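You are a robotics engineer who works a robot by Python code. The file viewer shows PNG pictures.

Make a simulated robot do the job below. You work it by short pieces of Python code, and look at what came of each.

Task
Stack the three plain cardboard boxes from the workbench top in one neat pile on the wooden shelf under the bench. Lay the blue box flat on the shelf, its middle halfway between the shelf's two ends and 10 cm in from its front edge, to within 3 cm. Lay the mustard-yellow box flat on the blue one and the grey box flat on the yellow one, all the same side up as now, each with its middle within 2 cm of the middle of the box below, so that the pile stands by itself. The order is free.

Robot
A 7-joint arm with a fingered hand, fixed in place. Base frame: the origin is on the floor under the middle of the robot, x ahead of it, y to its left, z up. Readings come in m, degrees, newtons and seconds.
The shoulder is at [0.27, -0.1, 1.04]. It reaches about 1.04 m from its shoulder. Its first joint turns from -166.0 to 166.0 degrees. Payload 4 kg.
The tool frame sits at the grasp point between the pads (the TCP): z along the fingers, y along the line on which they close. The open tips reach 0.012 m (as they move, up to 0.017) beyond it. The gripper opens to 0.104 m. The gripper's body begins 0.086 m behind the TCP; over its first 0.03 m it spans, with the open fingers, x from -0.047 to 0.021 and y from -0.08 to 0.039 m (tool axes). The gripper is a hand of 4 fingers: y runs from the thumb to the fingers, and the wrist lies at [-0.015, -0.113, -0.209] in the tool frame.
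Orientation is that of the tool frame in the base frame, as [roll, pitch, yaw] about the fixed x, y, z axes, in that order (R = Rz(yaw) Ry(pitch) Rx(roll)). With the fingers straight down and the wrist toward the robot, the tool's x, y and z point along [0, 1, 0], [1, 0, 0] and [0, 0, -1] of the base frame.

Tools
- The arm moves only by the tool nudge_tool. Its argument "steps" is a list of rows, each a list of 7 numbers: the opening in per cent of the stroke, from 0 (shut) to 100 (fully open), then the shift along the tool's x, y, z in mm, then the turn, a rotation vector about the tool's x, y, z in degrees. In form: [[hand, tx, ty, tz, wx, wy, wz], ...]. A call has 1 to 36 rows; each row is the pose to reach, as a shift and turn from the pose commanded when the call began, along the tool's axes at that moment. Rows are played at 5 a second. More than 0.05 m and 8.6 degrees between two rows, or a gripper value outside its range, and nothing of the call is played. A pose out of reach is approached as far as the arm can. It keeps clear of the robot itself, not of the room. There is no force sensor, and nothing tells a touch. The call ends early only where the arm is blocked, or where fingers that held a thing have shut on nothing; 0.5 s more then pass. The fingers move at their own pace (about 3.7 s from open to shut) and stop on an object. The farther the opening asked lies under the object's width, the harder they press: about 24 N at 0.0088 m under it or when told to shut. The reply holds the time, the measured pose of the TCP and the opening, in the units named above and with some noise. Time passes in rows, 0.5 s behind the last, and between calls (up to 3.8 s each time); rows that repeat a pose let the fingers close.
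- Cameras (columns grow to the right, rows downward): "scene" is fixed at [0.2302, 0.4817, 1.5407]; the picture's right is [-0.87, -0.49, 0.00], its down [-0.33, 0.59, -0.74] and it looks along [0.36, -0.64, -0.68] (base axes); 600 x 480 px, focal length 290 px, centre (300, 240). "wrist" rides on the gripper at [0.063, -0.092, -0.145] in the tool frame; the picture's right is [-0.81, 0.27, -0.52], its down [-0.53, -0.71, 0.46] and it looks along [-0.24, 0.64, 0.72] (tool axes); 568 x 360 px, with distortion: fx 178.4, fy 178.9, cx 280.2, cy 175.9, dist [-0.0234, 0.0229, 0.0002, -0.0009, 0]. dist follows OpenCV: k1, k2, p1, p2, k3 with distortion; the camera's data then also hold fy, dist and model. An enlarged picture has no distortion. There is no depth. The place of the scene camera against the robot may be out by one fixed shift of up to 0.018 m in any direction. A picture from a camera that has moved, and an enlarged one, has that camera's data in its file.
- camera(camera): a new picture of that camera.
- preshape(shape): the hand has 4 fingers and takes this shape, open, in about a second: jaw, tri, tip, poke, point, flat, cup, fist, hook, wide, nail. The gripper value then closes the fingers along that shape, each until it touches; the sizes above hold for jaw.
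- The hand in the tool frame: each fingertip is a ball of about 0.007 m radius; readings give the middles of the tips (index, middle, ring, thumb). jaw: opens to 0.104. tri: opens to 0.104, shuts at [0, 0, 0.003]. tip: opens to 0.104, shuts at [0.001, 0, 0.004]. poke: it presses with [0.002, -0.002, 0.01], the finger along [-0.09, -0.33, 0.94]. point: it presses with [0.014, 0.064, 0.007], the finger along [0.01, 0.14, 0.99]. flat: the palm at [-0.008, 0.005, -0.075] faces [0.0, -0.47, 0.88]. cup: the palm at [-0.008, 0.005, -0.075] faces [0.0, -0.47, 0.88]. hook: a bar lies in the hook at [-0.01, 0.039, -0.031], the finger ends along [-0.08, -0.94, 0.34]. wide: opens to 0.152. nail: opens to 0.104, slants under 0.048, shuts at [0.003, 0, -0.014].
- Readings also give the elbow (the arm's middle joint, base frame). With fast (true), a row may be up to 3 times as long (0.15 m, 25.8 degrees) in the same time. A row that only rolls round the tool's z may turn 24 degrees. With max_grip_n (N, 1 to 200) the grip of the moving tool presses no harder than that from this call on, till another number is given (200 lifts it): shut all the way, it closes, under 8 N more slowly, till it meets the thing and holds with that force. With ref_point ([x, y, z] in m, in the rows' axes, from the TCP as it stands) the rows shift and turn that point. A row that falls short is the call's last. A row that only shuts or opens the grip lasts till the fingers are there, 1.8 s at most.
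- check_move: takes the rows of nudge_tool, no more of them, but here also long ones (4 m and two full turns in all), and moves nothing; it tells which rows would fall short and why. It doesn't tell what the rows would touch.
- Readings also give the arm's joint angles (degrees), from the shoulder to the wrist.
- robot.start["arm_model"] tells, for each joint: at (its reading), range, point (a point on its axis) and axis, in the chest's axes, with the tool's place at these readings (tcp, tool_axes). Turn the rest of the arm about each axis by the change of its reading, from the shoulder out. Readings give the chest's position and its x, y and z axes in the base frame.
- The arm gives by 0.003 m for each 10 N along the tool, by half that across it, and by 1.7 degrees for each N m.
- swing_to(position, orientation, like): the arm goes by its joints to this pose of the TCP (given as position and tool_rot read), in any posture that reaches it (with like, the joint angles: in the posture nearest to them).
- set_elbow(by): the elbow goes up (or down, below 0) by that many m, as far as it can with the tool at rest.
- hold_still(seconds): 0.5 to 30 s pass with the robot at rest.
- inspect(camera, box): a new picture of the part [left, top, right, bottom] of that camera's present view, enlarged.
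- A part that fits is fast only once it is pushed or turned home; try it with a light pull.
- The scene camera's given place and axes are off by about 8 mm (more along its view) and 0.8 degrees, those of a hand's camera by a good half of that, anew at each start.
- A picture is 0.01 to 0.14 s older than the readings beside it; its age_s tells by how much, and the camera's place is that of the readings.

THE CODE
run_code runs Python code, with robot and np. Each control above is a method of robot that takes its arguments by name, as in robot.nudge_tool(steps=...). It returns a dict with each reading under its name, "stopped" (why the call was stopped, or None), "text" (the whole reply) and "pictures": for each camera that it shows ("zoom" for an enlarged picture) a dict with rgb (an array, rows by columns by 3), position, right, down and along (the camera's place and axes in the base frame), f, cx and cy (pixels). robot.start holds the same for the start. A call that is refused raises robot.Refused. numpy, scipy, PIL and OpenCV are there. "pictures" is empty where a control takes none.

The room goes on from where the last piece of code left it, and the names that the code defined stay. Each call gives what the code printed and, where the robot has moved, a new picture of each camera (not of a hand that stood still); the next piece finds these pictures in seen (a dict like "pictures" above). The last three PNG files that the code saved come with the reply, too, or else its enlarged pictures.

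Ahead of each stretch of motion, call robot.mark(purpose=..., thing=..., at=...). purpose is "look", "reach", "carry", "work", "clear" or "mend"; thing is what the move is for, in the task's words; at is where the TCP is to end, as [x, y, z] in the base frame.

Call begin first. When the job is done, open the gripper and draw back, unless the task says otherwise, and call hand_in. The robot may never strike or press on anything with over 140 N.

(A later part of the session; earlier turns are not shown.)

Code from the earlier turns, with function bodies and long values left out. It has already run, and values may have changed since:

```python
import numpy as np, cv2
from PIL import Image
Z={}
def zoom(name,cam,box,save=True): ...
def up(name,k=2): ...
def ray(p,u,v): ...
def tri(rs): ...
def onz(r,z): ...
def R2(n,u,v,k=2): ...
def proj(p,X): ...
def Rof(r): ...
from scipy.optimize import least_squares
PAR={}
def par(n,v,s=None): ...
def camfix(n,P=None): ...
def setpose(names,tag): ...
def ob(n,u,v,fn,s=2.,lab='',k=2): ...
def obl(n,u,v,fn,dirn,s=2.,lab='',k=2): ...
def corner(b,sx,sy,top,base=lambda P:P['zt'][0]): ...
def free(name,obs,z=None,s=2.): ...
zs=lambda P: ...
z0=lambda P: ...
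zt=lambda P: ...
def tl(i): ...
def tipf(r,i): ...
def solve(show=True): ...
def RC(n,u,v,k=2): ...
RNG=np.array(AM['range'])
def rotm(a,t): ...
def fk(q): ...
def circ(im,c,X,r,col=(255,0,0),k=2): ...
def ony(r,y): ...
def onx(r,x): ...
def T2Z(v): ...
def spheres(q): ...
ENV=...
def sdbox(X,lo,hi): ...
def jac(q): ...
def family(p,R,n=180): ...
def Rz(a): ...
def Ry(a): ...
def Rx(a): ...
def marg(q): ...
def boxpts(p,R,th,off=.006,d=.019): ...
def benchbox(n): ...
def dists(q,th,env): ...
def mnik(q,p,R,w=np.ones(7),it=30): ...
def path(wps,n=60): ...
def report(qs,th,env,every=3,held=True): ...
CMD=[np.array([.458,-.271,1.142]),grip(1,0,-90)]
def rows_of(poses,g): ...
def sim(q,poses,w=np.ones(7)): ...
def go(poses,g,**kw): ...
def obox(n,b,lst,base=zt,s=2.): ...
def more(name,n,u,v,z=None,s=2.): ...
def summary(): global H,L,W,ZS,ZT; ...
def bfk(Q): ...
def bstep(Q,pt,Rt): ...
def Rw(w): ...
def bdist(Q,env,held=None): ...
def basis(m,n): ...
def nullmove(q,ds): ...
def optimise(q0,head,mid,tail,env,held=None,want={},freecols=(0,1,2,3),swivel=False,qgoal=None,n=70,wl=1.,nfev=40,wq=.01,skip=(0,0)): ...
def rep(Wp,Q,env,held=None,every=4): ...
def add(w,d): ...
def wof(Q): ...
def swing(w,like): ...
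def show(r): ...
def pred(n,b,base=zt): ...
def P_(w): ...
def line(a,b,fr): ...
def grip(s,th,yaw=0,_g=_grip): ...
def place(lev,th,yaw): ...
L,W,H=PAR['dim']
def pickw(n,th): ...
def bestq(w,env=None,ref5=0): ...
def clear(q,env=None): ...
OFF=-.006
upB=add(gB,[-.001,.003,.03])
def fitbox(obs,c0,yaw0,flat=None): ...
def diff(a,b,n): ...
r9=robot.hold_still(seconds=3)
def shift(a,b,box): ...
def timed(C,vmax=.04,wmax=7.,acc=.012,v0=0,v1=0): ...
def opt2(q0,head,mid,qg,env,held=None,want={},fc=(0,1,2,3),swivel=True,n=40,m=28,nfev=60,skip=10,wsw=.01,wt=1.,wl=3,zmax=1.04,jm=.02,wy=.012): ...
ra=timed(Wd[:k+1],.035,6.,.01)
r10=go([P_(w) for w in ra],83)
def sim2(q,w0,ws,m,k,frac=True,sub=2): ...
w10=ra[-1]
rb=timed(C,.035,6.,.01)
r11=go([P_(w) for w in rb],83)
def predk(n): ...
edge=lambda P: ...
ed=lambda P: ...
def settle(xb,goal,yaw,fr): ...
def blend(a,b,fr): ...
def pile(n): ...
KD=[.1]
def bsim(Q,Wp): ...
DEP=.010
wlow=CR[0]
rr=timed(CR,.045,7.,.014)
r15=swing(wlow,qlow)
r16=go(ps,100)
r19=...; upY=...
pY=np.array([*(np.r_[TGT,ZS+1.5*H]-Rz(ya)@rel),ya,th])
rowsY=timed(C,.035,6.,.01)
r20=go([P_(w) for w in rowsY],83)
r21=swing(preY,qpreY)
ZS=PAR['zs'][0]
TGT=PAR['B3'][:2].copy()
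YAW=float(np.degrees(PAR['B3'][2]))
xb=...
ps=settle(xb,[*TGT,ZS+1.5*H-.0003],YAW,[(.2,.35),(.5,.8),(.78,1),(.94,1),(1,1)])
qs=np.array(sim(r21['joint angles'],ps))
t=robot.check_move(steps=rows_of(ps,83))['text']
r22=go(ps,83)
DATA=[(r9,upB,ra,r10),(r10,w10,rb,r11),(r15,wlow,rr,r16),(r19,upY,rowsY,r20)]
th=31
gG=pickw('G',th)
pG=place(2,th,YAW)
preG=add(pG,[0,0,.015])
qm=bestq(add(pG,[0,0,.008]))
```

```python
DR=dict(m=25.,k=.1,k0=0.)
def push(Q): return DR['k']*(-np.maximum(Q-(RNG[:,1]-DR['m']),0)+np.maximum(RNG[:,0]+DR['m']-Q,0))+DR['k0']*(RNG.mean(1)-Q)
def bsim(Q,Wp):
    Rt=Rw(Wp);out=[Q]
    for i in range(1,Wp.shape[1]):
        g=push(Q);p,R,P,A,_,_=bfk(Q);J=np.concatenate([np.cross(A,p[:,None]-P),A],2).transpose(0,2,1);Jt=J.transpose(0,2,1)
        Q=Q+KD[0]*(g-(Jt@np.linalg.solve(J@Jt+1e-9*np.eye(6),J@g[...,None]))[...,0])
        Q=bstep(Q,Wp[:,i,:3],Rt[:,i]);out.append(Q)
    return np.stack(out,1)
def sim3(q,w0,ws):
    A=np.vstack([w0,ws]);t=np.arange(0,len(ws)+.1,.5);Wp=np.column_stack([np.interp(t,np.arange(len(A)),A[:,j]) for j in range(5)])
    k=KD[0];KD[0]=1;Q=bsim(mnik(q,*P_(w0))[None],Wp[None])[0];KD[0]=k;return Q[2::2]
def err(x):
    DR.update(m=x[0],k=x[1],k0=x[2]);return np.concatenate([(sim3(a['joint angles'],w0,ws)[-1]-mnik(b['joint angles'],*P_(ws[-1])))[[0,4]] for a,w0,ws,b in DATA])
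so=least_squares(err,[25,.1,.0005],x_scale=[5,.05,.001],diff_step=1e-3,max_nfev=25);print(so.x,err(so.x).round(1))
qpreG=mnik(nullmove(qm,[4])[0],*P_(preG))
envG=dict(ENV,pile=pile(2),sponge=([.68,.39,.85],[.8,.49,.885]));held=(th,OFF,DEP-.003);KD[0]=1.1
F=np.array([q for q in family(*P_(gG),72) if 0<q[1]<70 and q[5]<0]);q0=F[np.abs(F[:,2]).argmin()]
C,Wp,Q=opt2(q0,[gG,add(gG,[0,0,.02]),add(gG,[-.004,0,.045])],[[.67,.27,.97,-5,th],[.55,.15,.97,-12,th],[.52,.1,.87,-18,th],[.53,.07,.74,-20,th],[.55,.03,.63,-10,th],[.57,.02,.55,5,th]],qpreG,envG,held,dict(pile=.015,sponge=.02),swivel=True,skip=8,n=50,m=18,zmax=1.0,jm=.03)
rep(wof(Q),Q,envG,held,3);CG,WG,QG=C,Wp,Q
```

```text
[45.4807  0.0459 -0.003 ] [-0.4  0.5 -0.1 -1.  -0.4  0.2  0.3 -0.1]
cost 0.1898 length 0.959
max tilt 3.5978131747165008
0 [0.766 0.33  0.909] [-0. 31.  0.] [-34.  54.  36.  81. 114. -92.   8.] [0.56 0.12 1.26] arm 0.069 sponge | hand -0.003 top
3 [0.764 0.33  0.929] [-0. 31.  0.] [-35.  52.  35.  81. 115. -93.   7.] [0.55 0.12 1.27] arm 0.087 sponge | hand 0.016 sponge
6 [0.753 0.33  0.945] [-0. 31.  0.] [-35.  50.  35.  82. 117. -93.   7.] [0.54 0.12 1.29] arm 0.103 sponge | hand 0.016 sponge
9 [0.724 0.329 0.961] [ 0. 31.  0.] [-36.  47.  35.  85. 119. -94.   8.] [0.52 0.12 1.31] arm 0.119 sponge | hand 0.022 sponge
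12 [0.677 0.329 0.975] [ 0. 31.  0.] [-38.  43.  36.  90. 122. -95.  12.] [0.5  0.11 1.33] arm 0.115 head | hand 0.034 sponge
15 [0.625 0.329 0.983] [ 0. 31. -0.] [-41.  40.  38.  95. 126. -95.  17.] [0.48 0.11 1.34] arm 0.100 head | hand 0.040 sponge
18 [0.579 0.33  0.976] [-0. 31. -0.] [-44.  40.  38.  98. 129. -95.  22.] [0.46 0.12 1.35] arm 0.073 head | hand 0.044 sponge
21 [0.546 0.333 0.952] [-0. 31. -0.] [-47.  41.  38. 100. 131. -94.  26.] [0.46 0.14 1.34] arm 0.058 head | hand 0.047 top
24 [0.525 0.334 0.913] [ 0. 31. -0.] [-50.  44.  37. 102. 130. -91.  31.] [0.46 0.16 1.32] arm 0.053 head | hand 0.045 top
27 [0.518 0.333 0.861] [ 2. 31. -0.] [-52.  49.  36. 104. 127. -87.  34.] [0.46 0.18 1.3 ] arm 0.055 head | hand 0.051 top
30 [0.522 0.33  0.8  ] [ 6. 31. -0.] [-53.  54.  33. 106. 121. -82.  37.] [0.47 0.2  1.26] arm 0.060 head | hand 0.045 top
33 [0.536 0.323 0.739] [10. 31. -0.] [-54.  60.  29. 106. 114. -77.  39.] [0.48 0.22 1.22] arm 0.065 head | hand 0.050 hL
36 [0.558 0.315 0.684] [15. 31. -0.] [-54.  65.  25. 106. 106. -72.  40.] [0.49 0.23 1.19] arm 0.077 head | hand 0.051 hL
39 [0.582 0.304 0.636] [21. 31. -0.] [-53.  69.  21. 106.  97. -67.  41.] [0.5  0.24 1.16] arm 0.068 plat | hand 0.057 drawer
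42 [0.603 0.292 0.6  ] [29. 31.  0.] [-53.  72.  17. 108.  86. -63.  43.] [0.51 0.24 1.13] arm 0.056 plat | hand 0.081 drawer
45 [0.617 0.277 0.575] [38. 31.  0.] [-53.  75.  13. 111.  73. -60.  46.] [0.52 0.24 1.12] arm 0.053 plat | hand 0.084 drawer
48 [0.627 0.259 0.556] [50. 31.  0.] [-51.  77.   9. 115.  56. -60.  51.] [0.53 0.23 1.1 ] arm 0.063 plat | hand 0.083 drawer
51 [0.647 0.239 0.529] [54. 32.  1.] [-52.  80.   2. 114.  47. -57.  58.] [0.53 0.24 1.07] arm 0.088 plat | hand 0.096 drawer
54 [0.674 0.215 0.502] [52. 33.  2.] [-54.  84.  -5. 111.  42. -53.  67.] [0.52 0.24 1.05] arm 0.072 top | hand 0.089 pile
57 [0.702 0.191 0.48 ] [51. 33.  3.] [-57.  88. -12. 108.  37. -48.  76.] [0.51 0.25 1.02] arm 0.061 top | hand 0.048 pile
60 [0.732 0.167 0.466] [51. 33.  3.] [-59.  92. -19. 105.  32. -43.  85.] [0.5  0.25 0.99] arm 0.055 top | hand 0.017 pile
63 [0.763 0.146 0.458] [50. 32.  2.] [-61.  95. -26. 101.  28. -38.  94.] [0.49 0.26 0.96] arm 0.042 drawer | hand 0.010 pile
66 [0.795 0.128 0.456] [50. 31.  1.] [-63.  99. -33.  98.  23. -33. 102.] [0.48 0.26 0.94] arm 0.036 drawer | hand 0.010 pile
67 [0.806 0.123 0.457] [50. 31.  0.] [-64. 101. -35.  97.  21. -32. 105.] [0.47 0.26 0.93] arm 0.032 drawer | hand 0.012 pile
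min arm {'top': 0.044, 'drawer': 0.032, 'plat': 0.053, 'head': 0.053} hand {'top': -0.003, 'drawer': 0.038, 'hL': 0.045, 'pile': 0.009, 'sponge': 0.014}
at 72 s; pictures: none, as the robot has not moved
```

```python
MODELS=[dict(m=34.4,k=.075,k0=0),dict(m=45.5,k=.046,k0=-.003),dict(m=20,k=0,k0=0)]
DR.update(m=34.4,k=.05,k0=-.001)
preG=add(pG,[-.03,-.005,.033]);qeG=mnik(nullmove(qm,[8])[0],*P_(pG));qpreG=sim(qeG,[P_(add(pG,[0,0,.012])),P_(preG)])[-1];print(qpreG.round(0),clear(qpreG))
C,Wp,Q=opt2(QG[0],CG[:3],CG[3:],qpreG,envG,held,dict(pile=.028,sponge=.02),swivel=True,skip=8,n=50,m=16,zmax=1.0,jm=.03)
rep(wof(Q),Q,envG,held,5);CG,WG,QG=C,Wp,Q
keep=dict(DR)
def robust(q,w0,ws,env,held):
    out=[]
    for md in MODELS:
        DR.update(md);qs=sim3(q,w0,ws);Da,Dh=bdist(qs,env,held);out.append(Da.min())
        print('  end',qs[-1].round(0),{k:round(float(v),3) for k,v in zip(env,Da.min(0)) if v<.06},{k:round(float(v),3) for k,v in zip(env,Dh.min(0)) if v<.05})
    DR.update(keep);return min(out)
robust(QG[0],gG,timed(CG,.035,6.,.01),envG,held)
# way out of the yellow box and up to the grey one
pgG=add(gG,[-.025,0,.048]);envR=dict(envG,G=benchbox('G'))
offY=add(pY,Rz(YAW)@[-.03,0,.045]);offY[4]=22
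pso=[tuple(CMD)]+blend(tuple(CMD),P_(offY),[.15,.45,.8,1]);qo=np.array(sim(r22['joint angles'],pso));rep(wof(qo),qo,envR,None,1)
CR=np.array([CG[-1],CG[-2],CG[-3],add(CG[-4],[.025,0,0]),[.6,.33,.96,0,th],[.67,.33,.98,0,th],add(pgG,[-.02,0,.012]),pgG]);print(CR)
wlow=CR[0];qlow=mnik(QG[49],*P_(wlow));rr2=timed(CR,.045,7.,.014)
Qs=qo[-1]+(qlow-qo[-1])*np.linspace(0,1,21)[:,None];rep(wof(Qs),Qs,envR,None,4)
robust(qlow,wlow,rr2,envR,None)
```

```text
[-65.  97. -33. 104.  23. -36. 103.] {'top': 0.055, 'drawer': 0.023, 'plat': 0.064, 'mast': 0.065}
cost 0.1552 length 0.924
max tilt 3.1448557441024687
0 [0.766 0.33  0.909] [-0. 31.  0.] [-35.  54.  34.  81. 115. -92.   8.] [0.55 0.13 1.26] arm 0.069 sponge | hand -0.003 top
5 [0.757 0.33  0.94 ] [-0. 31.  0.] [-35.  51.  35.  81. 116. -93.   6.] [0.54 0.12 1.28] arm 0.098 sponge | hand 0.016 sponge
10 [0.707 0.329 0.966] [ 0. 31.  0.] [-37.  46.  36.  87. 120. -94.  10.] [0.52 0.12 1.31] arm 0.121 head | hand 0.026 sponge
15 [0.617 0.329 0.981] [ 0. 31. -0.] [-41.  40.  38.  96. 126. -95.  18.] [0.48 0.12 1.34] arm 0.096 head | hand 0.039 sponge
20 [0.548 0.332 0.954] [-0. 31. -0.] [-47.  41.  39. 100. 130. -94.  26.] [0.46 0.14 1.34] arm 0.060 head | hand 0.048 top
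25 [0.519 0.333 0.886] [ 1. 31. -0.] [-51.  46.  37. 104. 128. -89.  33.] [0.46 0.17 1.31] arm 0.053 head | hand 0.051 top
30 [0.522 0.327 0.794] [ 7. 31. -0.] [-53.  54.  33. 106. 120. -81.  38.] [0.47 0.2  1.26] arm 0.062 head | hand 0.045 top
35 [0.55  0.315 0.703] [14. 31. -0.] [-53.  63.  28. 107. 108. -74.  40.] [0.49 0.23 1.2 ] arm 0.076 head | hand 0.044 hL
40 [0.591 0.296 0.63 ] [23. 31. -0.] [-52.  70.  21. 108.  93. -67.  41.] [0.51 0.23 1.15] arm 0.059 plat | hand 0.057 drawer
45 [0.629 0.265 0.581] [36. 31.  0.] [-50.  74.  14. 111.  73. -61.  46.] [0.53 0.23 1.12] arm 0.060 plat | hand 0.072 drawer
50 [0.659 0.228 0.539] [49. 32.  0.] [-48.  79.   6. 114.  51. -59.  55.] [0.55 0.22 1.08] arm 0.079 drawer | hand 0.083 drawer
55 [0.69  0.189 0.497] [49. 33.  2.] [-54.  85.  -7. 111.  42. -51.  71.] [0.53 0.24 1.04] arm 0.062 top | hand 0.067 pile
60 [0.729 0.149 0.475] [50. 33.  2.] [-59.  91. -20. 107.  32. -43.  87.] [0.5  0.26 0.99] arm 0.053 drawer | hand 0.027 pile
65 [0.776 0.118 0.475] [50. 31.  0.] [-65.  97. -33. 104.  23. -36. 103.] [0.47 0.27 0.95] arm 0.023 drawer | hand 0.030 pile
min arm {'top': 0.055, 'drawer': 0.023, 'plat': 0.054, 'head': 0.053} hand {'top': -0.003, 'drawer': 0.038, 'hL': 0.044, 'pile': 0.025, 'sponge': 0.014}
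  end [-48.  77.   7. 115.  53. -59.  52.] {'plat': 0.053, 'head': 0.05} {'top': 0.002, 'drawer': 0.043, 'hL': 0.044, 'sponge': 0.016}
  end [-48.  77.   7. 115.  53. -59.  52.] {'plat': 0.053, 'head': 0.052} {'top': 0.002, 'drawer': 0.043, 'hL': 0.044, 'sponge': 0.016}
  end [-44.  78.  11. 115.  52. -63.  49.] {'plat': 0.053} {'top': 0.002, 'drawer': 0.043, 'hL': 0.044, 'sponge': 0.016}
0 [0.806 0.124 0.373] [50. 19. -1.] [-64. 110. -38.  81.  31. -14.  93.] [0.46 0.24 0.87] arm 0.019 plat | hand 0.002 pile
1 [0.803 0.12  0.38 ] [50. 20. -1.] [-63. 108. -37.  83.  30. -16.  93.] [0.47 0.24 0.88] arm 0.026 plat | hand 0.006 pile
2 [0.797 0.113 0.394] [50. 21. -1.] [-62. 106. -35.  87.  28. -19.  94.] [0.48 0.24 0.89] arm 0.040 plat | hand 0.007 pile
3 [0.791 0.105 0.41 ] [50. 21. -0.] [-61. 103. -33.  92.  26. -23.  94.] [0.48 0.25 0.91] arm 0.041 top | hand 0.014 pile
4 [0.787 0.1   0.42 ] [50. 22.  0.] [-61. 101. -33.  94.  24. -25.  95.] [0.49 0.25 0.92] arm 0.037 top | hand 0.021 pile
min arm {'top': 0.037, 'drawer': 0.043, 'plat': 0.019, 'pile': 0.029} hand {'pile': 0.002}
[[ 0.6529  0.2353  0.55   48.9572 31.    ]
 [ 0.6378  0.2562  0.5714 39.8927 31.    ]
 [ 0.6019  0.298   0.6075 23.2043 31.    ]
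 [ 0.5499  0.3231  0.7372 10.2715 31.    ]
 [ 0.6     0.33    0.96    0.     31.    ]
 [ 0.67    0.33    0.98    0.     31.    ]
 [ 0.7211  0.3297  0.9692 -0.0626 31.    ]
 [ 0.7411  0.3297  0.9572 -0.0626 31.    ]]
0 [0.787 0.1   0.42 ] [50. 22.  0.] [-61. 101. -33.  94.  24. -25.  95.] [0.49 0.25 0.92] arm 0.037 top | hand 0.021 pile
4 [0.756 0.126 0.427] [49. 25.  2.] [-58.  97. -24.  98.  30. -32.  86.] [0.5  0.25 0.95] arm 0.037 top | hand 0.021 pile
8 [0.727 0.155 0.445] [49. 28.  3.] [-55.  92. -16. 102.  36. -39.  77.] [0.52 0.24 0.99] arm 0.039 top | hand 0.036 pile
12 [0.7   0.185 0.472] [49. 30.  3.] [-53.  87.  -8. 106.  41. -46.  69.] [0.53 0.23 1.02] arm 0.047 top | hand 0.064 pile
16 [0.676 0.212 0.507] [49. 31.  2.] [-50.  82.  -0. 111.  47. -53.  60.] [0.54 0.23 1.06] arm 0.062 top | hand 0.111 pile
20 [0.653 0.235 0.55 ] [49. 31.  0.] [-47.  77.   8. 115.  53. -60.  51.] [0.55 0.21 1.09] arm 0.074 drawer | hand 0.075 drawer
min arm {'top': 0.036, 'drawer': 0.043} hand {'pile': 0.017}
  end [-40.  47.  28.  83. 122. -91.   5.] {'plat': 0.056} {'top': 0.045, 'G': 0.02}
  end [-40.  46.  27.  83. 122. -90.   5.] {'plat': 0.056} {'top': 0.045, 'G': 0.02}
  end [-39.  47.  30.  83. 120. -92.   6.] {'plat': 0.056} {'top': 0.045, 'G': 0.02}
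at 72 s; pictures: none, as the robot has not moved
```

```python
robot.mark(purpose='clear',thing='mustard-yellow box',at=[float(x) for x in offY[:3]])
r23=go(pso,100)
zoom('w23a','wrist',[150,110,400,330]);up('w23a');setpose(['w23a'],'23')
qn=np.array(r23['joint angles']);qlow=mnik(nullmove(qlow,[4])[0],*P_(wlow))
Qs=qn+(qlow-qn)*np.linspace(0,1,25)[:,None];Da,Dh=bdist(Qs,envR);print(Da.min(),Dh.min());assert r23['stopped'] is None and Da.min()>.028 and Dh.min()>.013
robot.mark(purpose='reach',thing='grey box',at=[float(x) for x in gG[:3]])
r24=swing(wlow,qlow)
assert robust(r24['joint angles'],wlow,rr2,envR,None)>.035
ps=[P_(w) for w in rr2];t=robot.check_move(steps=rows_of(ps,100))['text'];assert t.startswith('every'),t
r25=go(ps,100)
zoom('w25a','wrist',[150,110,400,350]);up('w25a');setpose(['w25a'],'25')
zoom('s25','scene',[180,320,280,400]);up('s25');pred('w25a','G')
```

```text
clock: 74.5
position: [0.7864, 0.1009, 0.4189]
tool_rot: [180.0, -22.1, 49.9]
finger_gap: 0.101
shape: jaw
fingertips: [[0.0064, 0.0575, 0.0023], [-0.0117, 0.0595, 0.004], [-0.0267, 0.0599, 0.0002], [0.0, -0.0605, 0.0017]]
joint angles: [-60.7, 101.1, -32.2, 94.6, 24.7, -25.9, 93.9]
elbow: [0.4898, 0.2462, 0.9292]
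joints allow a turn about the tool's z of: [310.0, -30.0]
 stopped: None
w23a (357, 568, 3) {'position': array([0.7178, 0.1614, 0.5772]), 'right': array([-0.3989, -0.9004,  0.1738]), 'down': array([-0.7529,  0.2133, -0.6226]), 'along': array([ 0.5234, -0.3792, -0.763 ]), 'f': 289.0, 'cx': 292.0, 'cy': 107.2, 'age_s': 0.033}
0.03586893695285534 0.018140152931909244
clock: 76.3
position: [0.6529, 0.2359, 0.5501]
tool_rot: [179.6, -30.7, 49.1]
finger_gap: 0.101
shape: jaw
fingertips: [[0.0064, 0.0575, 0.0023], [-0.0117, 0.0595, 0.004], [-0.0267, 0.0599, 0.0002], [0.0, -0.0605, 0.0017]]
joint angles: [-45.3, 77.4, 10.3, 114.9, 53.1, -62.1, 49.2]
elbow: [0.5602, 0.2046, 1.0924]
 stopped: None
like [-45.1  77.7  10.2 114.7  52.3 -62.1  49.6] cmd [0.6529 0.2353 0.55  ]
  end [-38.  47.  31.  83. 120. -92.   6.] {'plat': 0.056} {'top': 0.045, 'G': 0.02}
  end [-39.  47.  30.  83. 121. -91.   6.] {'plat': 0.056} {'top': 0.045, 'G': 0.02}
  end [-37.  48.  33.  83. 119. -93.   7.] {'plat': 0.056} {'top': 0.045, 'G': 0.02}
clock: 80.4
position: [0.7413, 0.33, 0.9576]
tool_rot: [-179.9, -30.9, -0.2]
finger_gap: 0.101
shape: jaw
fingertips: [[0.0058, 0.0593, 0.0026], [-0.0117, 0.0595, 0.004], [-0.0267, 0.0599, 0.0002], [0.0, -0.0605, 0.0017]]
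joint angles: [-37.6, 47.1, 31.9, 83.4, 119.7, -92.3, 6.1]
elbow: [0.5219, 0.12, 1.3056]
joints allow a turn about the tool's z of: [190.0, -360.0]
 stopped: None
w25a (357, 568, 3) {'position': array([0.7208, 0.4201, 1.1136]), 'right': array([-0.9613, -0.2742,  0.0272]), 'down': array([-0.2225,  0.7143, -0.6635]), 'along': array([ 0.1626, -0.6438, -0.7477]), 'f': 265.7, 'cx': 291.3, 'cy': 98.6, 'age_s': 0.04}
s25 (480, 600, 3) {'position': array([0.2302, 0.4817, 1.5407]), 'right': array([-0.8734, -0.4869,  0.    ]), 'down': array([-0.3297,  0.5914, -0.7359]), 'along': array([ 0.3583, -0.6427, -0.6771]), 'f': 1740.0, 'cx': 720.0, 'cy': -480.0, 'age_s': 0.024}
G -1 -1 [(0, array([714., 363.])), (1, array([749., 293.]))]
G -1 1 [(0, array([693., 560.])), (1, array([733., 525.]))]
G 1 -1 [(0, array([434., 290.])), (1, array([409., 212.]))]
G 1 1 [(0, array([348., 450.])), (1, array([292., 390.]))]
at 80 s; pictures: scene, wrist, w23a.png, w25a.png, s25.png
```

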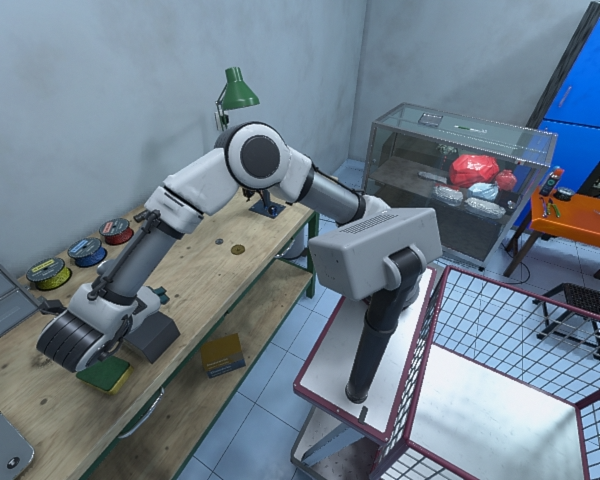

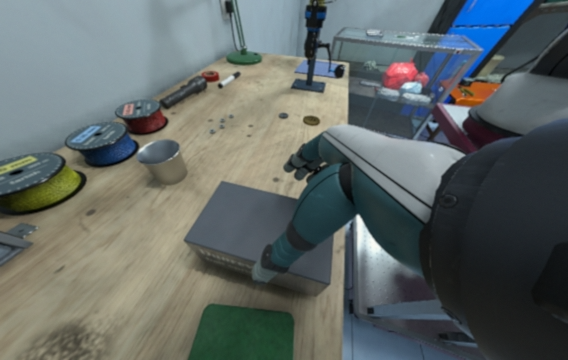

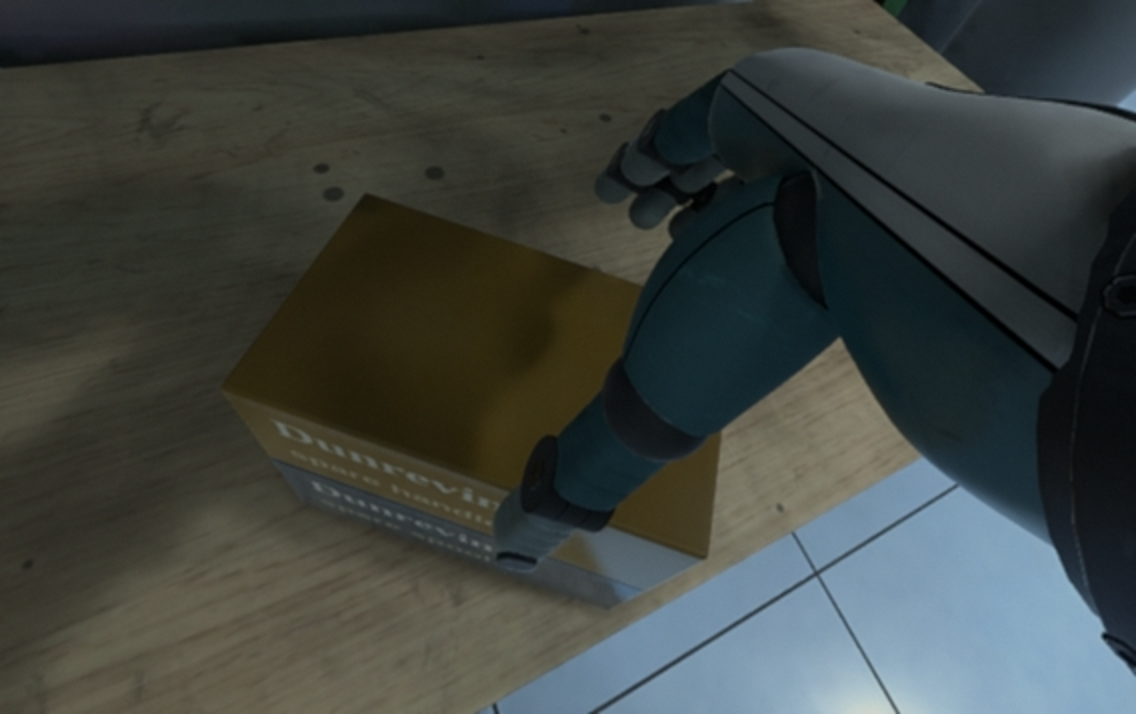

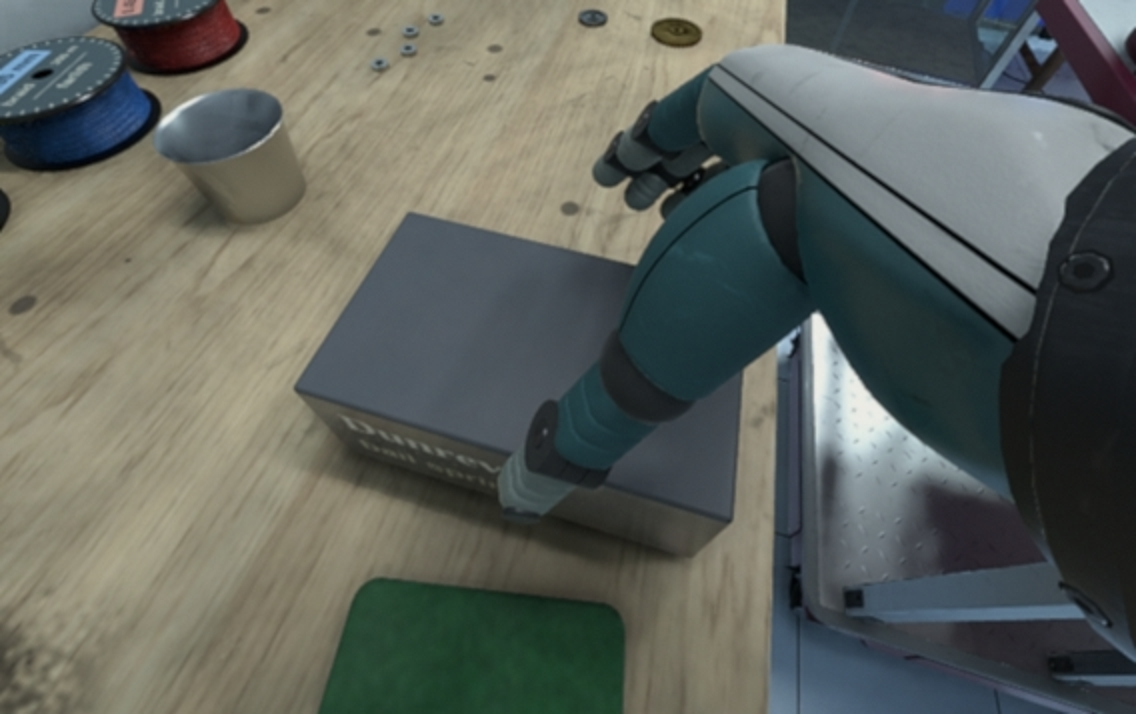

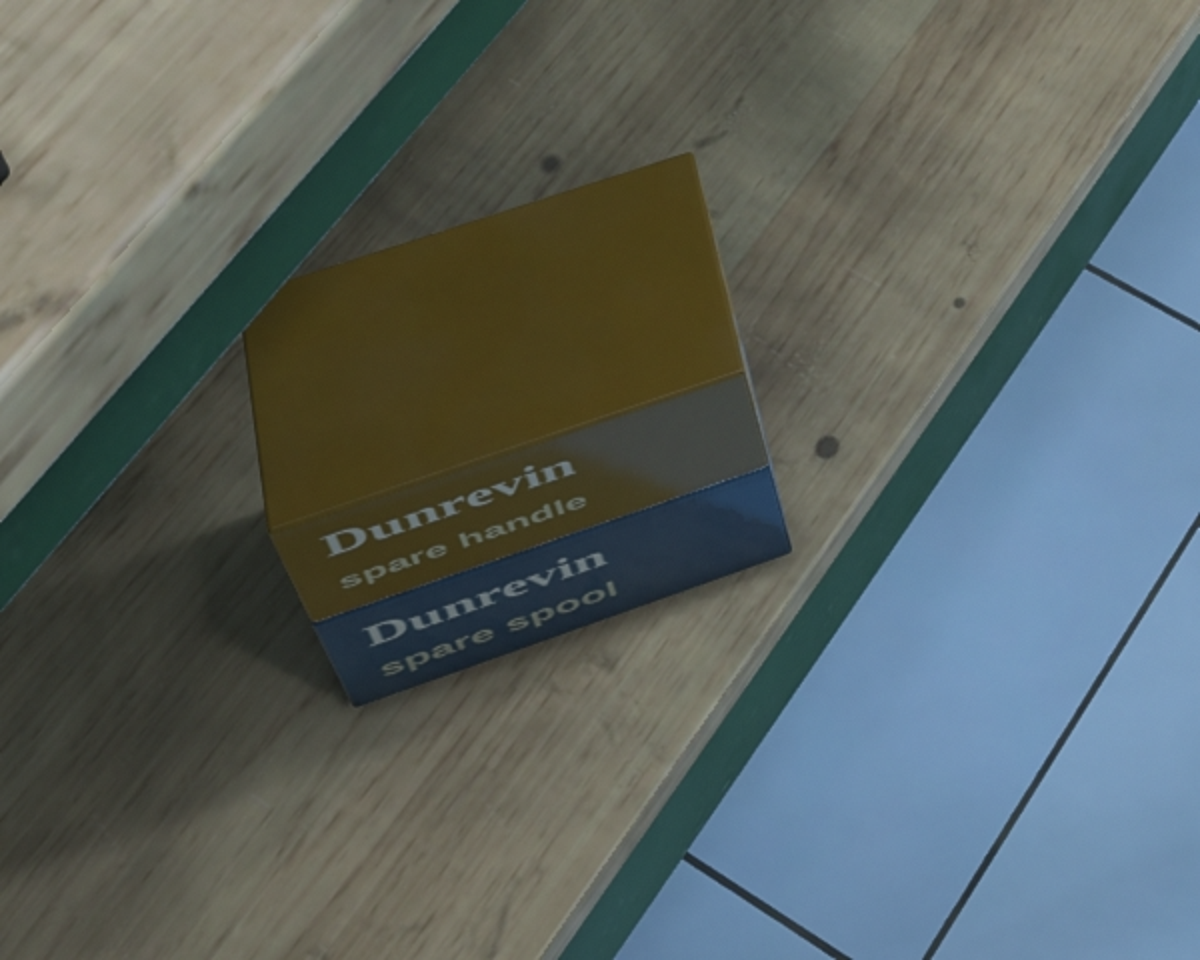

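```python
obox('w25a','G',[(-1,1,0,691,558),(-1,1,1,733,522),(1,-1,1,409,211),(1,1,0,349,449),(1,1,1,293,388)])
for nm,u,v in [('bear1',436,18),('bear2',410,31),('bear3',408,49)]: more(nm,'w25a',u,v)
z1=lambda P:P['zs'][0]+P['dim'][2];z2=lambda P:P['zs'][0]+2*P['dim'][2]
par('Y3',PAR['B3'].copy())
obox('s25','Y3',[(-1,-1,1,693,152),(-1,1,1,745,374),(1,1,1,270,532),(1,1,0,313,622),(-1,1,0,768,466)],z1)
obox('w23a','Y3',[(1,-1,1,364,193),(1,1,1,220,388),(-1,1,1,708,557),(1,1,0,272,459)],z1)
sd=solve();ZS=PAR['zs'][0];ZT=PAR['zt'][0];print(PAR['G'],PAR['Y3'],PAR['B3'],PAR['e_25'],ZS,ZT)
OFF=-.003;gG=pickw('G',th);print(gG)
r26=go(line(pgG,gG,[.25,.55,.8,.95,1,1,1]),[100,100,100,100,100,100,88])
zoom('w26a','wrist',[150,110,400,330]);up('w26a')
tp=np.array(r26['fingertips']);assert r26['stopped'] is None and tp[0,1]-tp[3,1]>.099
r27=go([tuple(CMD)],[83])
zoom('w27a','wrist',[150,110,400,330],False)
s1=shift('w26a','w27a',[310,390,480,490]);print(s1)
tp=np.array(r27['fingertips'])
if np.abs(s1).max()<12 and tp[0,1]-tp[3,1]>.096:
    robot.mark(purpose='carry',thing='grey box',at=[float(x) for x in pG[:3]])
    upG=add(gG,[-.004,0,.025])
    r28=go(line(gG,upG,[.12,.35,.7,1]),83)
    zoom('w28a','wrist',[150,110,400,330]);up('w28a')
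    zoom('s28','scene',[80,285,190,373]);up('s28')
```

```text
cost 51.57393069536022 237
[ 0.7601  0.3296 -0.001 ] [0.8017 0.1177 0.8703] [0.8018 0.1183 0.8721] [-0.0002  0.0005  0.0003 -0.0005 -0.0004 -0.0001] 0.24825556357340525 0.8511200976627628
[ 0.7631  0.3296  0.9093 -0.0552 31.    ]
clock: 82.1
position: [0.764, 0.3308, 0.9093]
tool_rot: [180.0, -31.0, 0.0]
finger_gap: 0.0903
shape: jaw
fingertips: [[0.0059, 0.0528, 0.0041], [-0.011, 0.0532, 0.0048], [-0.0269, 0.0541, -0.0001], [-0.0002, -0.0542, 0.0028]]
joint angles: [-37.5, 52.1, 30.3, 81.4, 117.3, -89.4, 7.1]
elbow: [0.5416, 0.1328, 1.2742]
joints allow a turn about the tool's z of: [200.0, -360.0]
 stopped: None
w26a (357, 568, 3) {'position': array([0.7424, 0.4206, 1.0667]), 'right': array([-0.9609, -0.2757,  0.0266]), 'down': array([-0.2232,  0.7139, -0.6638]), 'along': array([ 0.164 , -0.6438, -0.7475]), 'f': 289.0, 'cx': 292.0, 'cy': 107.2, 'age_s': 0.026}
clock: 83.0
position: [0.764, 0.3307, 0.9093]
tool_rot: [179.9, -31.0, 0.1]
finger_gap: 0.0868
shape: jaw
fingertips: [[0.0066, 0.0503, 0.0044], [-0.0112, 0.0506, 0.0037], [-0.0278, 0.0503, 0.0007], [0.0001, -0.0499, 0.0026]]
joint angles: [-37.6, 52.1, 30.2, 81.4, 117.3, -89.5, 7.1]
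elbow: [0.5416, 0.1328, 1.2742]
joints allow a turn about the tool's z of: [200.0, -360.0]
 stopped: None
w27a (357, 568, 3) {'position': array([0.7424, 0.4209, 1.0665]), 'right': array([-0.9608, -0.2758,  0.0272]), 'down': array([-0.2233,  0.7126, -0.6651]), 'along': array([ 0.164 , -0.6451, -0.7463]), 'f': 289.0, 'cx': 292.0, 'cy': 107.2, 'age_s': 0.028}
[ 0.96 -1.25]
clock: 84.3
position: [0.7593, 0.3303, 0.9343]
tool_rot: [-179.9, -31.0, 0.0]
finger_gap: 0.0863
shape: jaw
fingertips: [[0.0061, 0.0509, 0.0045], [-0.0112, 0.0506, 0.0037], [-0.0275, 0.0504, 0.0], [-0.0001, -0.0514, 0.0028]]
joint angles: [-37.4, 49.9, 30.9, 81.6, 118.2, -90.8, 5.9]
elbow: [0.5344, 0.127, 1.2846]
joints allow a turn about the tool's z of: [200.0, -360.0]
 stopped: None
w28a (357, 568, 3) {'position': array([0.7385, 0.4202, 1.0906]), 'right': array([-0.9612, -0.2745,  0.0261]), 'down': array([-0.2219,  0.7136, -0.6644]), 'along': array([ 0.1638, -0.6444, -0.7469]), 'f': 289.0, 'cx': 292.0, 'cy': 107.2, 'age_s': 0.03}
s28 (480, 600, 3) {'position': array([0.2302, 0.4817, 1.5407]), 'right': array([-0.8734, -0.4869,  0.    ]), 'down': array([-0.3297,  0.5914, -0.7359]), 'along': array([ 0.3583, -0.6427, -0.6771]), 'f': 1581.8, 'cx': 1200.0, 'cy': -245.5, 'age_s': 0.048}
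at 84 s; pictures: scene, wrist, w26a.png, w28a.png, s28.png
```

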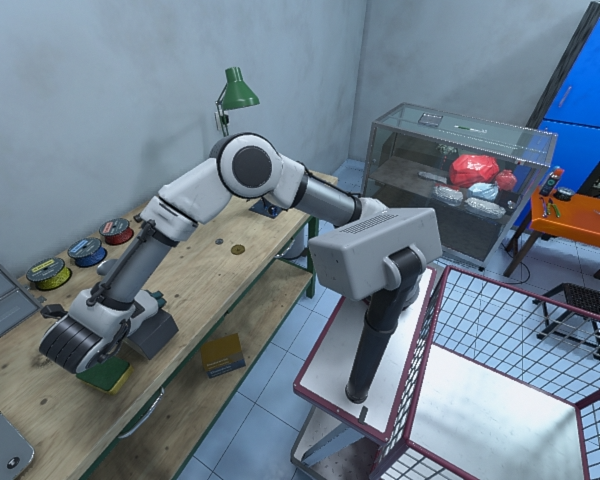

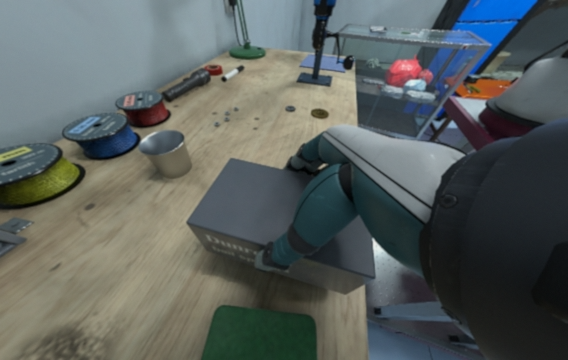

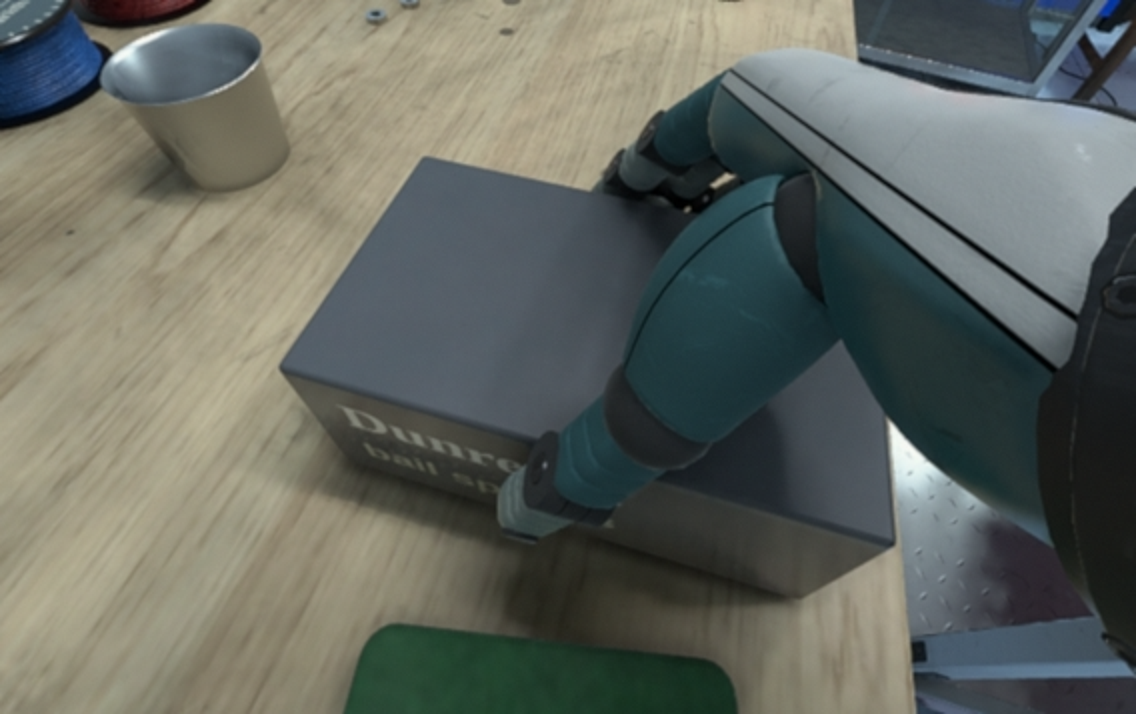

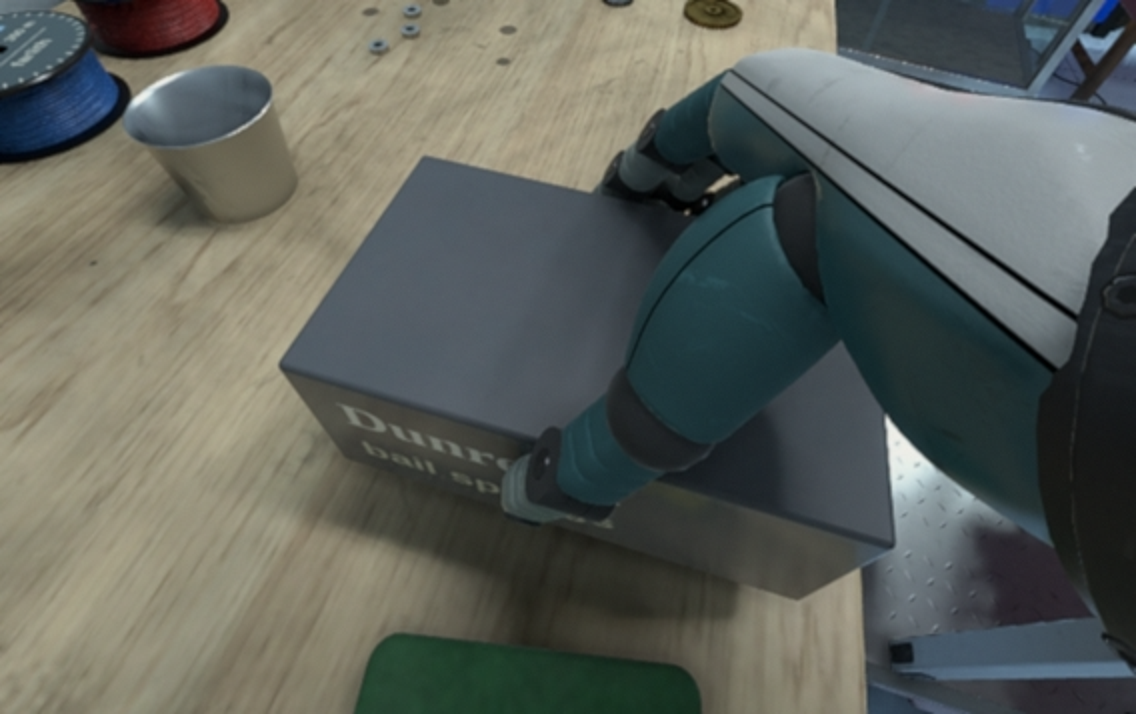

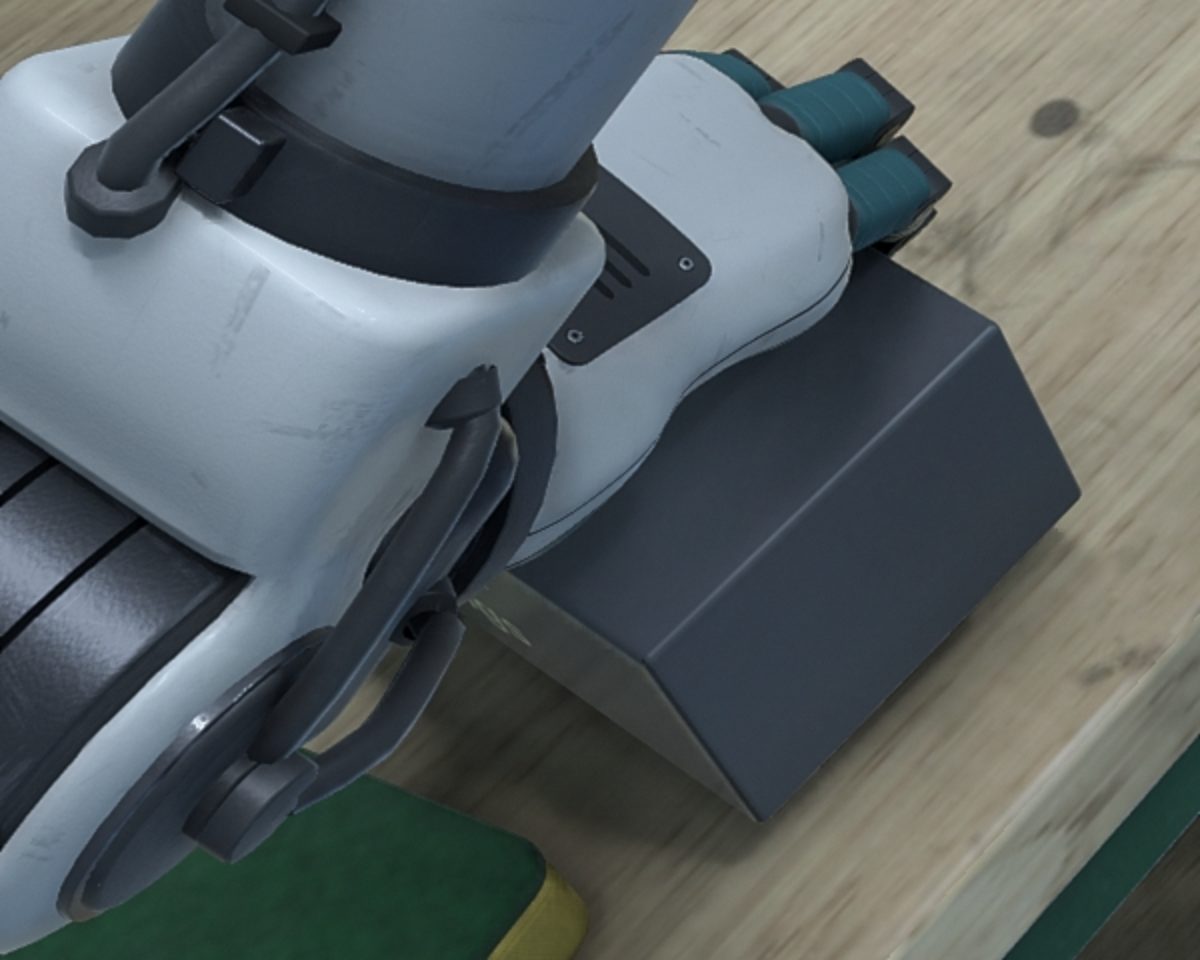

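```python
xb=fitbox([('w28a',[(1,-1,1,424,154),(1,1,1,278,366),(1,1,0,346,458),(-1,1,1,895,546),(-1,1,0,796,601)]),('s28',[(-1,1,1,644,663),(-1,-1,1,998,324),(-1,-1,0,1082,494),(-1,1,0,761,825)])],[.757,.33,.91],0)
rel=Rz(upG[3]).T@(xb[:3]-upG[:3]);print('box in hand',rel)
zoom('sdg','scene',[218,303,238,321]);up('sdg')
print('side rail',ony(RC('w12b',1027,1),-.58),ony(RC('w12b',1135,76),-.58))
print('front thickness',onz(RC('wd',600,392),.691),onz(RC('sd',432,390),.691))
for x in (.715,.72,.725): print(onx(RC('sd',432,426),x),onx(RC('wd',608,431),x))
Image.fromarray(Z['wd']['rgb'][160:250,255:345]).resize((900,900),Image.BICUBIC).point(lambda v:min(255,v*2)).save('o.png')
```

```text
box [ 0.7565  0.3285  0.9092 -0.4524 -0.7544  0.4562] rms 2.6
box in hand [-0.0026 -0.001  -0.025 ]
sdg (480, 600, 3) {'position': array([0.2302, 0.4817, 1.5407]), 'right': array([-0.8734, -0.4869,  0.    ]), 'down': array([-0.3297,  0.5914, -0.7359]), 'along': array([ 0.3583, -0.6427, -0.6771]), 'f': 4640.0, 'cx': 1452.0, 'cy': -912.0, 'age_s': 0.048}
side rail [ 1.1532 -0.58    0.6862] [ 0.9878 -0.58    0.6882]
front thickness [0.7173 0.1297 0.691 ] [0.7165 0.1082 0.691 ]
[0.715  0.1127 0.6803] [0.715  0.1268 0.6793]
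[0.72   0.109  0.6716] [0.72   0.1316 0.6706]
[0.725  0.1052 0.6629] [0.725  0.1364 0.662 ]
at 84 s; pictures: sdg.png, o.png
```

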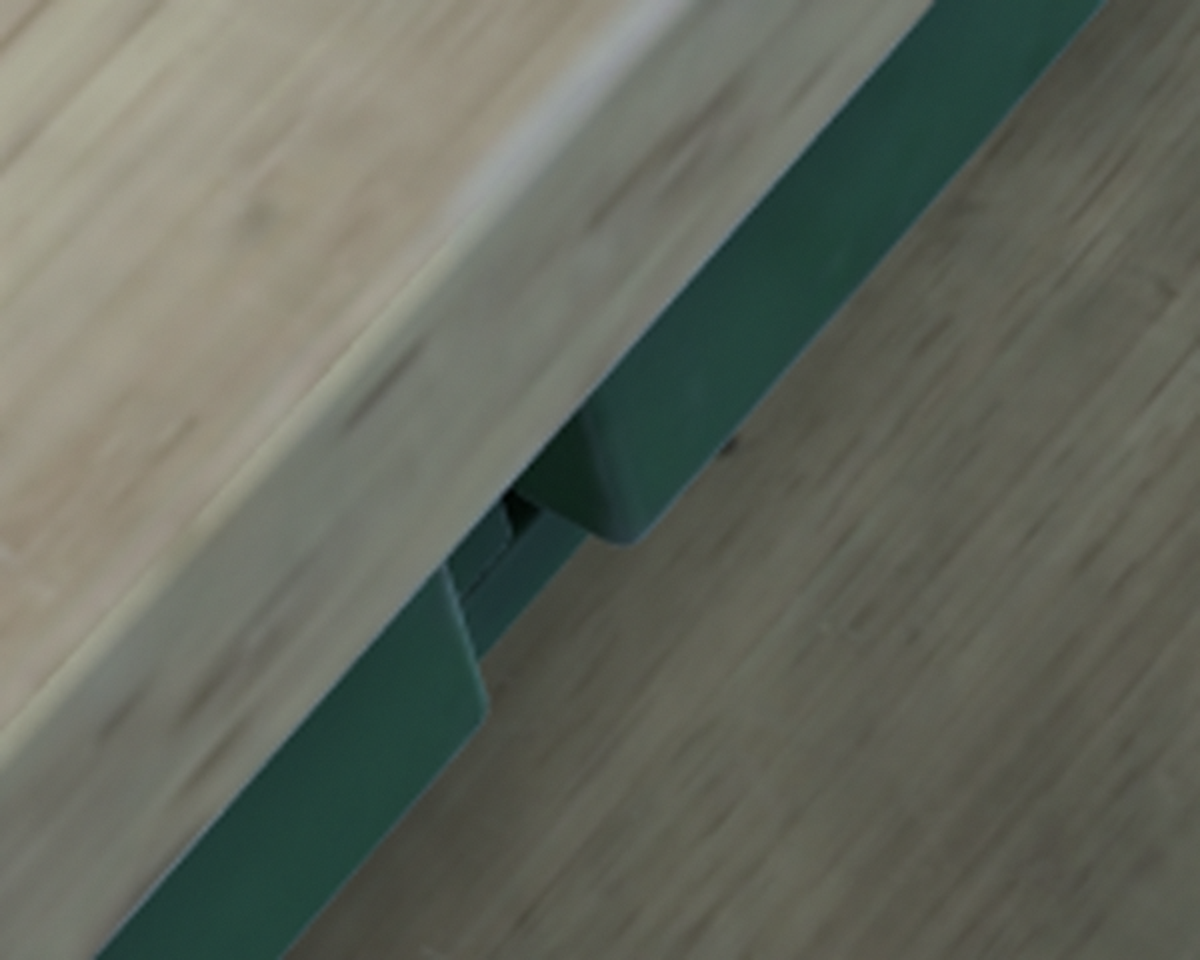

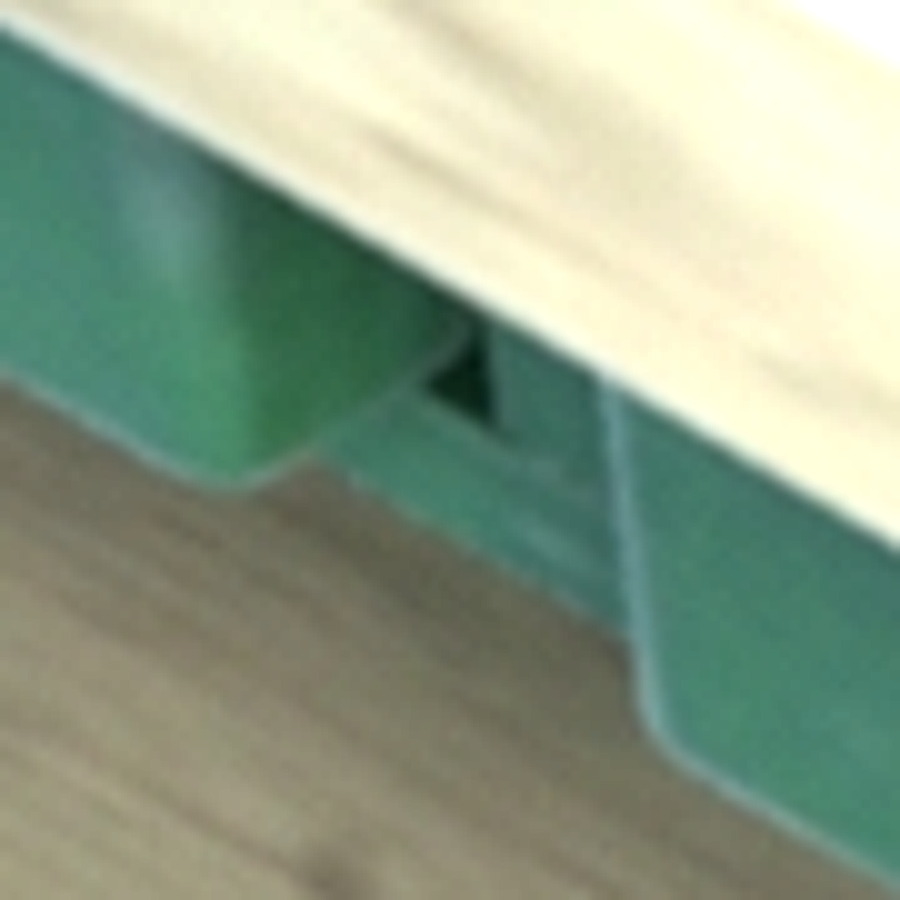

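```python
ENV['rail']=([.717,-.58,.662],[1.2,.82,.7])
TGT=PAR['Y3'][:2].copy();YAW=float(np.degrees(PAR['Y3'][2]));ya=YAW-(xb[3]-upG[3])
pG=np.array([*(np.r_[TGT,ZS+2.5*H]-Rz(ya)@rel),ya,th]);held=(th,OFF,DEP-.003)
envG=dict(ENV,pile=pile(2),sponge=([.68,.39,.85],[.8,.49,.885]))
app=[[0,0,0],[-.002,0,.006],[-.012,-.001,.012],[-.03,-.003,.02],[-.055,-.005,.028]]
preG=add(pG,app[-1]);qs=np.array(sim(mnik(nullmove(qm,[9])[0],*P_(pG)),[P_(add(pG,d)) for d in app]));rep(wof(qs),qs,envG,held,1);qpreG=qs[-1]
qn=mnik(r28['joint angles'],*P_(upG))
C,Wp,Q=opt2(qn,[upG,add(upG,[-.012,0,.018])],CG[3:],qpreG,envG,held,dict(pile=.026,sponge=.02),swivel=False,skip=4,n=48,m=16,zmax=1.0,jm=.03)
rep(wof(Q),Q,envG,held,4);CG2=C
rowsG=timed(C,.035,6.,.01);print(len(rowsG));robust(qn,upG,rowsG,envG,held)
print(robot.check_move(steps=rows_of([P_(w) for w in rowsG],83))['text'])
```

```text
0 [0.803 0.12  0.444] [50. 31.  0.] [-62. 101. -34.  96.  24. -33. 102.] [0.48 0.25 0.92] arm 0.026 rail | hand -0.002 pile
1 [0.801 0.12  0.45 ] [50. 31.  0.] [-62. 100. -33.  97.  23. -33. 102.] [0.48 0.25 0.93] arm 0.020 rail | hand 0.004 pile
2 [0.791 0.119 0.456] [50. 31.  0.] [-63. 100. -33.  99.  24. -34. 102.] [0.48 0.26 0.94] arm 0.019 rail | hand 0.010 pile
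3 [0.773 0.117 0.464] [50. 31. -0.] [-65.  99. -32. 103.  24. -36. 103.] [0.47 0.27 0.94] arm 0.025 rail | hand 0.018 pile
4 [0.748 0.115 0.472] [50. 31.  0.] [-67.  98. -31. 107.  25. -38. 103.] [0.45 0.27 0.95] arm 0.044 rail | hand 0.026 pile
min arm {'top': 0.041, 'drawer': 0.035, 'plat': 0.052, 'mast': 0.056, 'rail': 0.019} hand {'pile': -0.002}
cost 0.1371 length 0.846
max tilt 2.710084219474512
0 [0.759 0.33  0.934] [-0. 31. -0.] [-37.  50.  31.  81. 118. -91.   6.] [0.53 0.13 1.29] arm 0.092 sponge | hand 0.016 sponge
4 [0.719 0.327 0.956] [-1. 31.  0.] [-39.  46.  32.  86. 122. -92.   9.] [0.51 0.12 1.31] arm 0.116 sponge | hand 0.021 sponge
8 [0.65  0.321 0.971] [-4. 31. -0.] [-42.  42.  33.  92. 127. -94.  16.] [0.49 0.12 1.33] arm 0.106 head | hand 0.037 sponge
12 [0.584 0.315 0.971] [-7. 31. -0.] [-45.  39.  34.  97. 134. -95.  24.] [0.46 0.12 1.35] arm 0.079 head | hand 0.050 sponge
16 [0.537 0.307 0.95 ] [-10.  31.  -0.] [-48.  40.  34. 101. 138. -94.  32.] [0.45 0.14 1.34] arm 0.058 head | hand 0.045 top
20 [0.513 0.298 0.904] [-11.  31.  -0.] [-50.  43.  34. 105. 138. -89.  37.] [0.45 0.15 1.33] arm 0.053 head | hand 0.048 top
24 [0.513 0.287 0.837] [-8. 31. -0.] [-51.  48.  32. 108. 133. -82.  41.] [0.47 0.18 1.3 ] arm 0.061 head | hand 0.050 top
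28 [0.53  0.274 0.763] [-3. 31. -0.] [-52.  55.  28. 110. 124. -76.  44.] [0.48 0.2  1.25] arm 0.068 plat | hand 0.051 top
32 [0.557 0.258 0.696] [ 2. 31. -0.] [-52.  62.  24. 111. 115. -70.  45.] [0.5  0.22 1.21] arm 0.067 plat | hand 0.068 drawer
36 [0.589 0.239 0.641] [ 9. 31. -0.] [-51.  67.  19. 111. 104. -64.  47.] [0.52 0.22 1.17] arm 0.056 plat | hand 0.048 rail
40 [0.623 0.216 0.601] [18. 31.  0.] [-50.  71.  13. 113.  90. -59.  49.] [0.53 0.22 1.14] arm 0.059 plat | hand 0.055 rail
44 [0.654 0.192 0.571] [30. 31.  0.] [-49.  74.   7. 115.  72. -56.  54.] [0.54 0.22 1.12] arm 0.067 drawer | hand 0.059 rail
48 [0.677 0.172 0.541] [39. 32.  0.] [-48.  78.   1. 116.  55. -55.  61.] [0.55 0.22 1.09] arm 0.060 rail | hand 0.060 rail
52 [0.692 0.155 0.511] [42. 33.  1.] [-53.  83.  -7. 113.  47. -51.  72.] [0.53 0.24 1.05] arm 0.063 top | hand 0.067 pile
56 [0.709 0.139 0.488] [45. 33.  1.] [-58.  89. -16. 111.  39. -46.  83.] [0.5  0.26 1.01] arm 0.065 top | hand 0.041 pile
60 [0.729 0.124 0.475] [48. 32.  1.] [-63.  94. -24. 109.  31. -42.  95.] [0.47 0.27 0.98] arm 0.054 drawer | hand 0.028 pile
63 [0.748 0.115 0.472] [50. 31.  0.] [-67.  98. -31. 107.  25. -38. 103.] [0.45 0.27 0.95] arm 0.044 rail | hand 0.026 pile
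min arm {'drawer': 0.044, 'plat': 0.052, 'mast': 0.056, 'head': 0.053, 'rail': 0.044} hand {'top': 0.022, 'drawer': 0.048, 'plat': 0.051, 'rail': 0.044, 'pile': 0.026, 'sponge': 0.016}
26
  end [-48.  77.   3. 116.  57. -56.  58.] {'plat': 0.055, 'head': 0.05, 'rail': 0.057} {'top': 0.025, 'rail': 0.046, 'sponge': 0.016}
  end [-48.  77.   3. 116.  57. -55.  58.] {'plat': 0.055, 'head': 0.05, 'rail': 0.057} {'top': 0.025, 'rail': 0.046, 'sponge': 0.016}
  end [-45.  77.   5. 116.  57. -58.  57.] {'plat': 0.055, 'head': 0.058, 'rail': 0.057} {'top': 0.025, 'rail': 0.046, 'sponge': 0.016}
every row is in reach
fingertips at the last pose, as now bent (base frame): [[0.711, 0.14, 0.55], [0.7, 0.131, 0.541], [0.687, 0.121, 0.536], [0.643, 0.216, 0.547]]
at 84 s; pictures: scene, wrist
```

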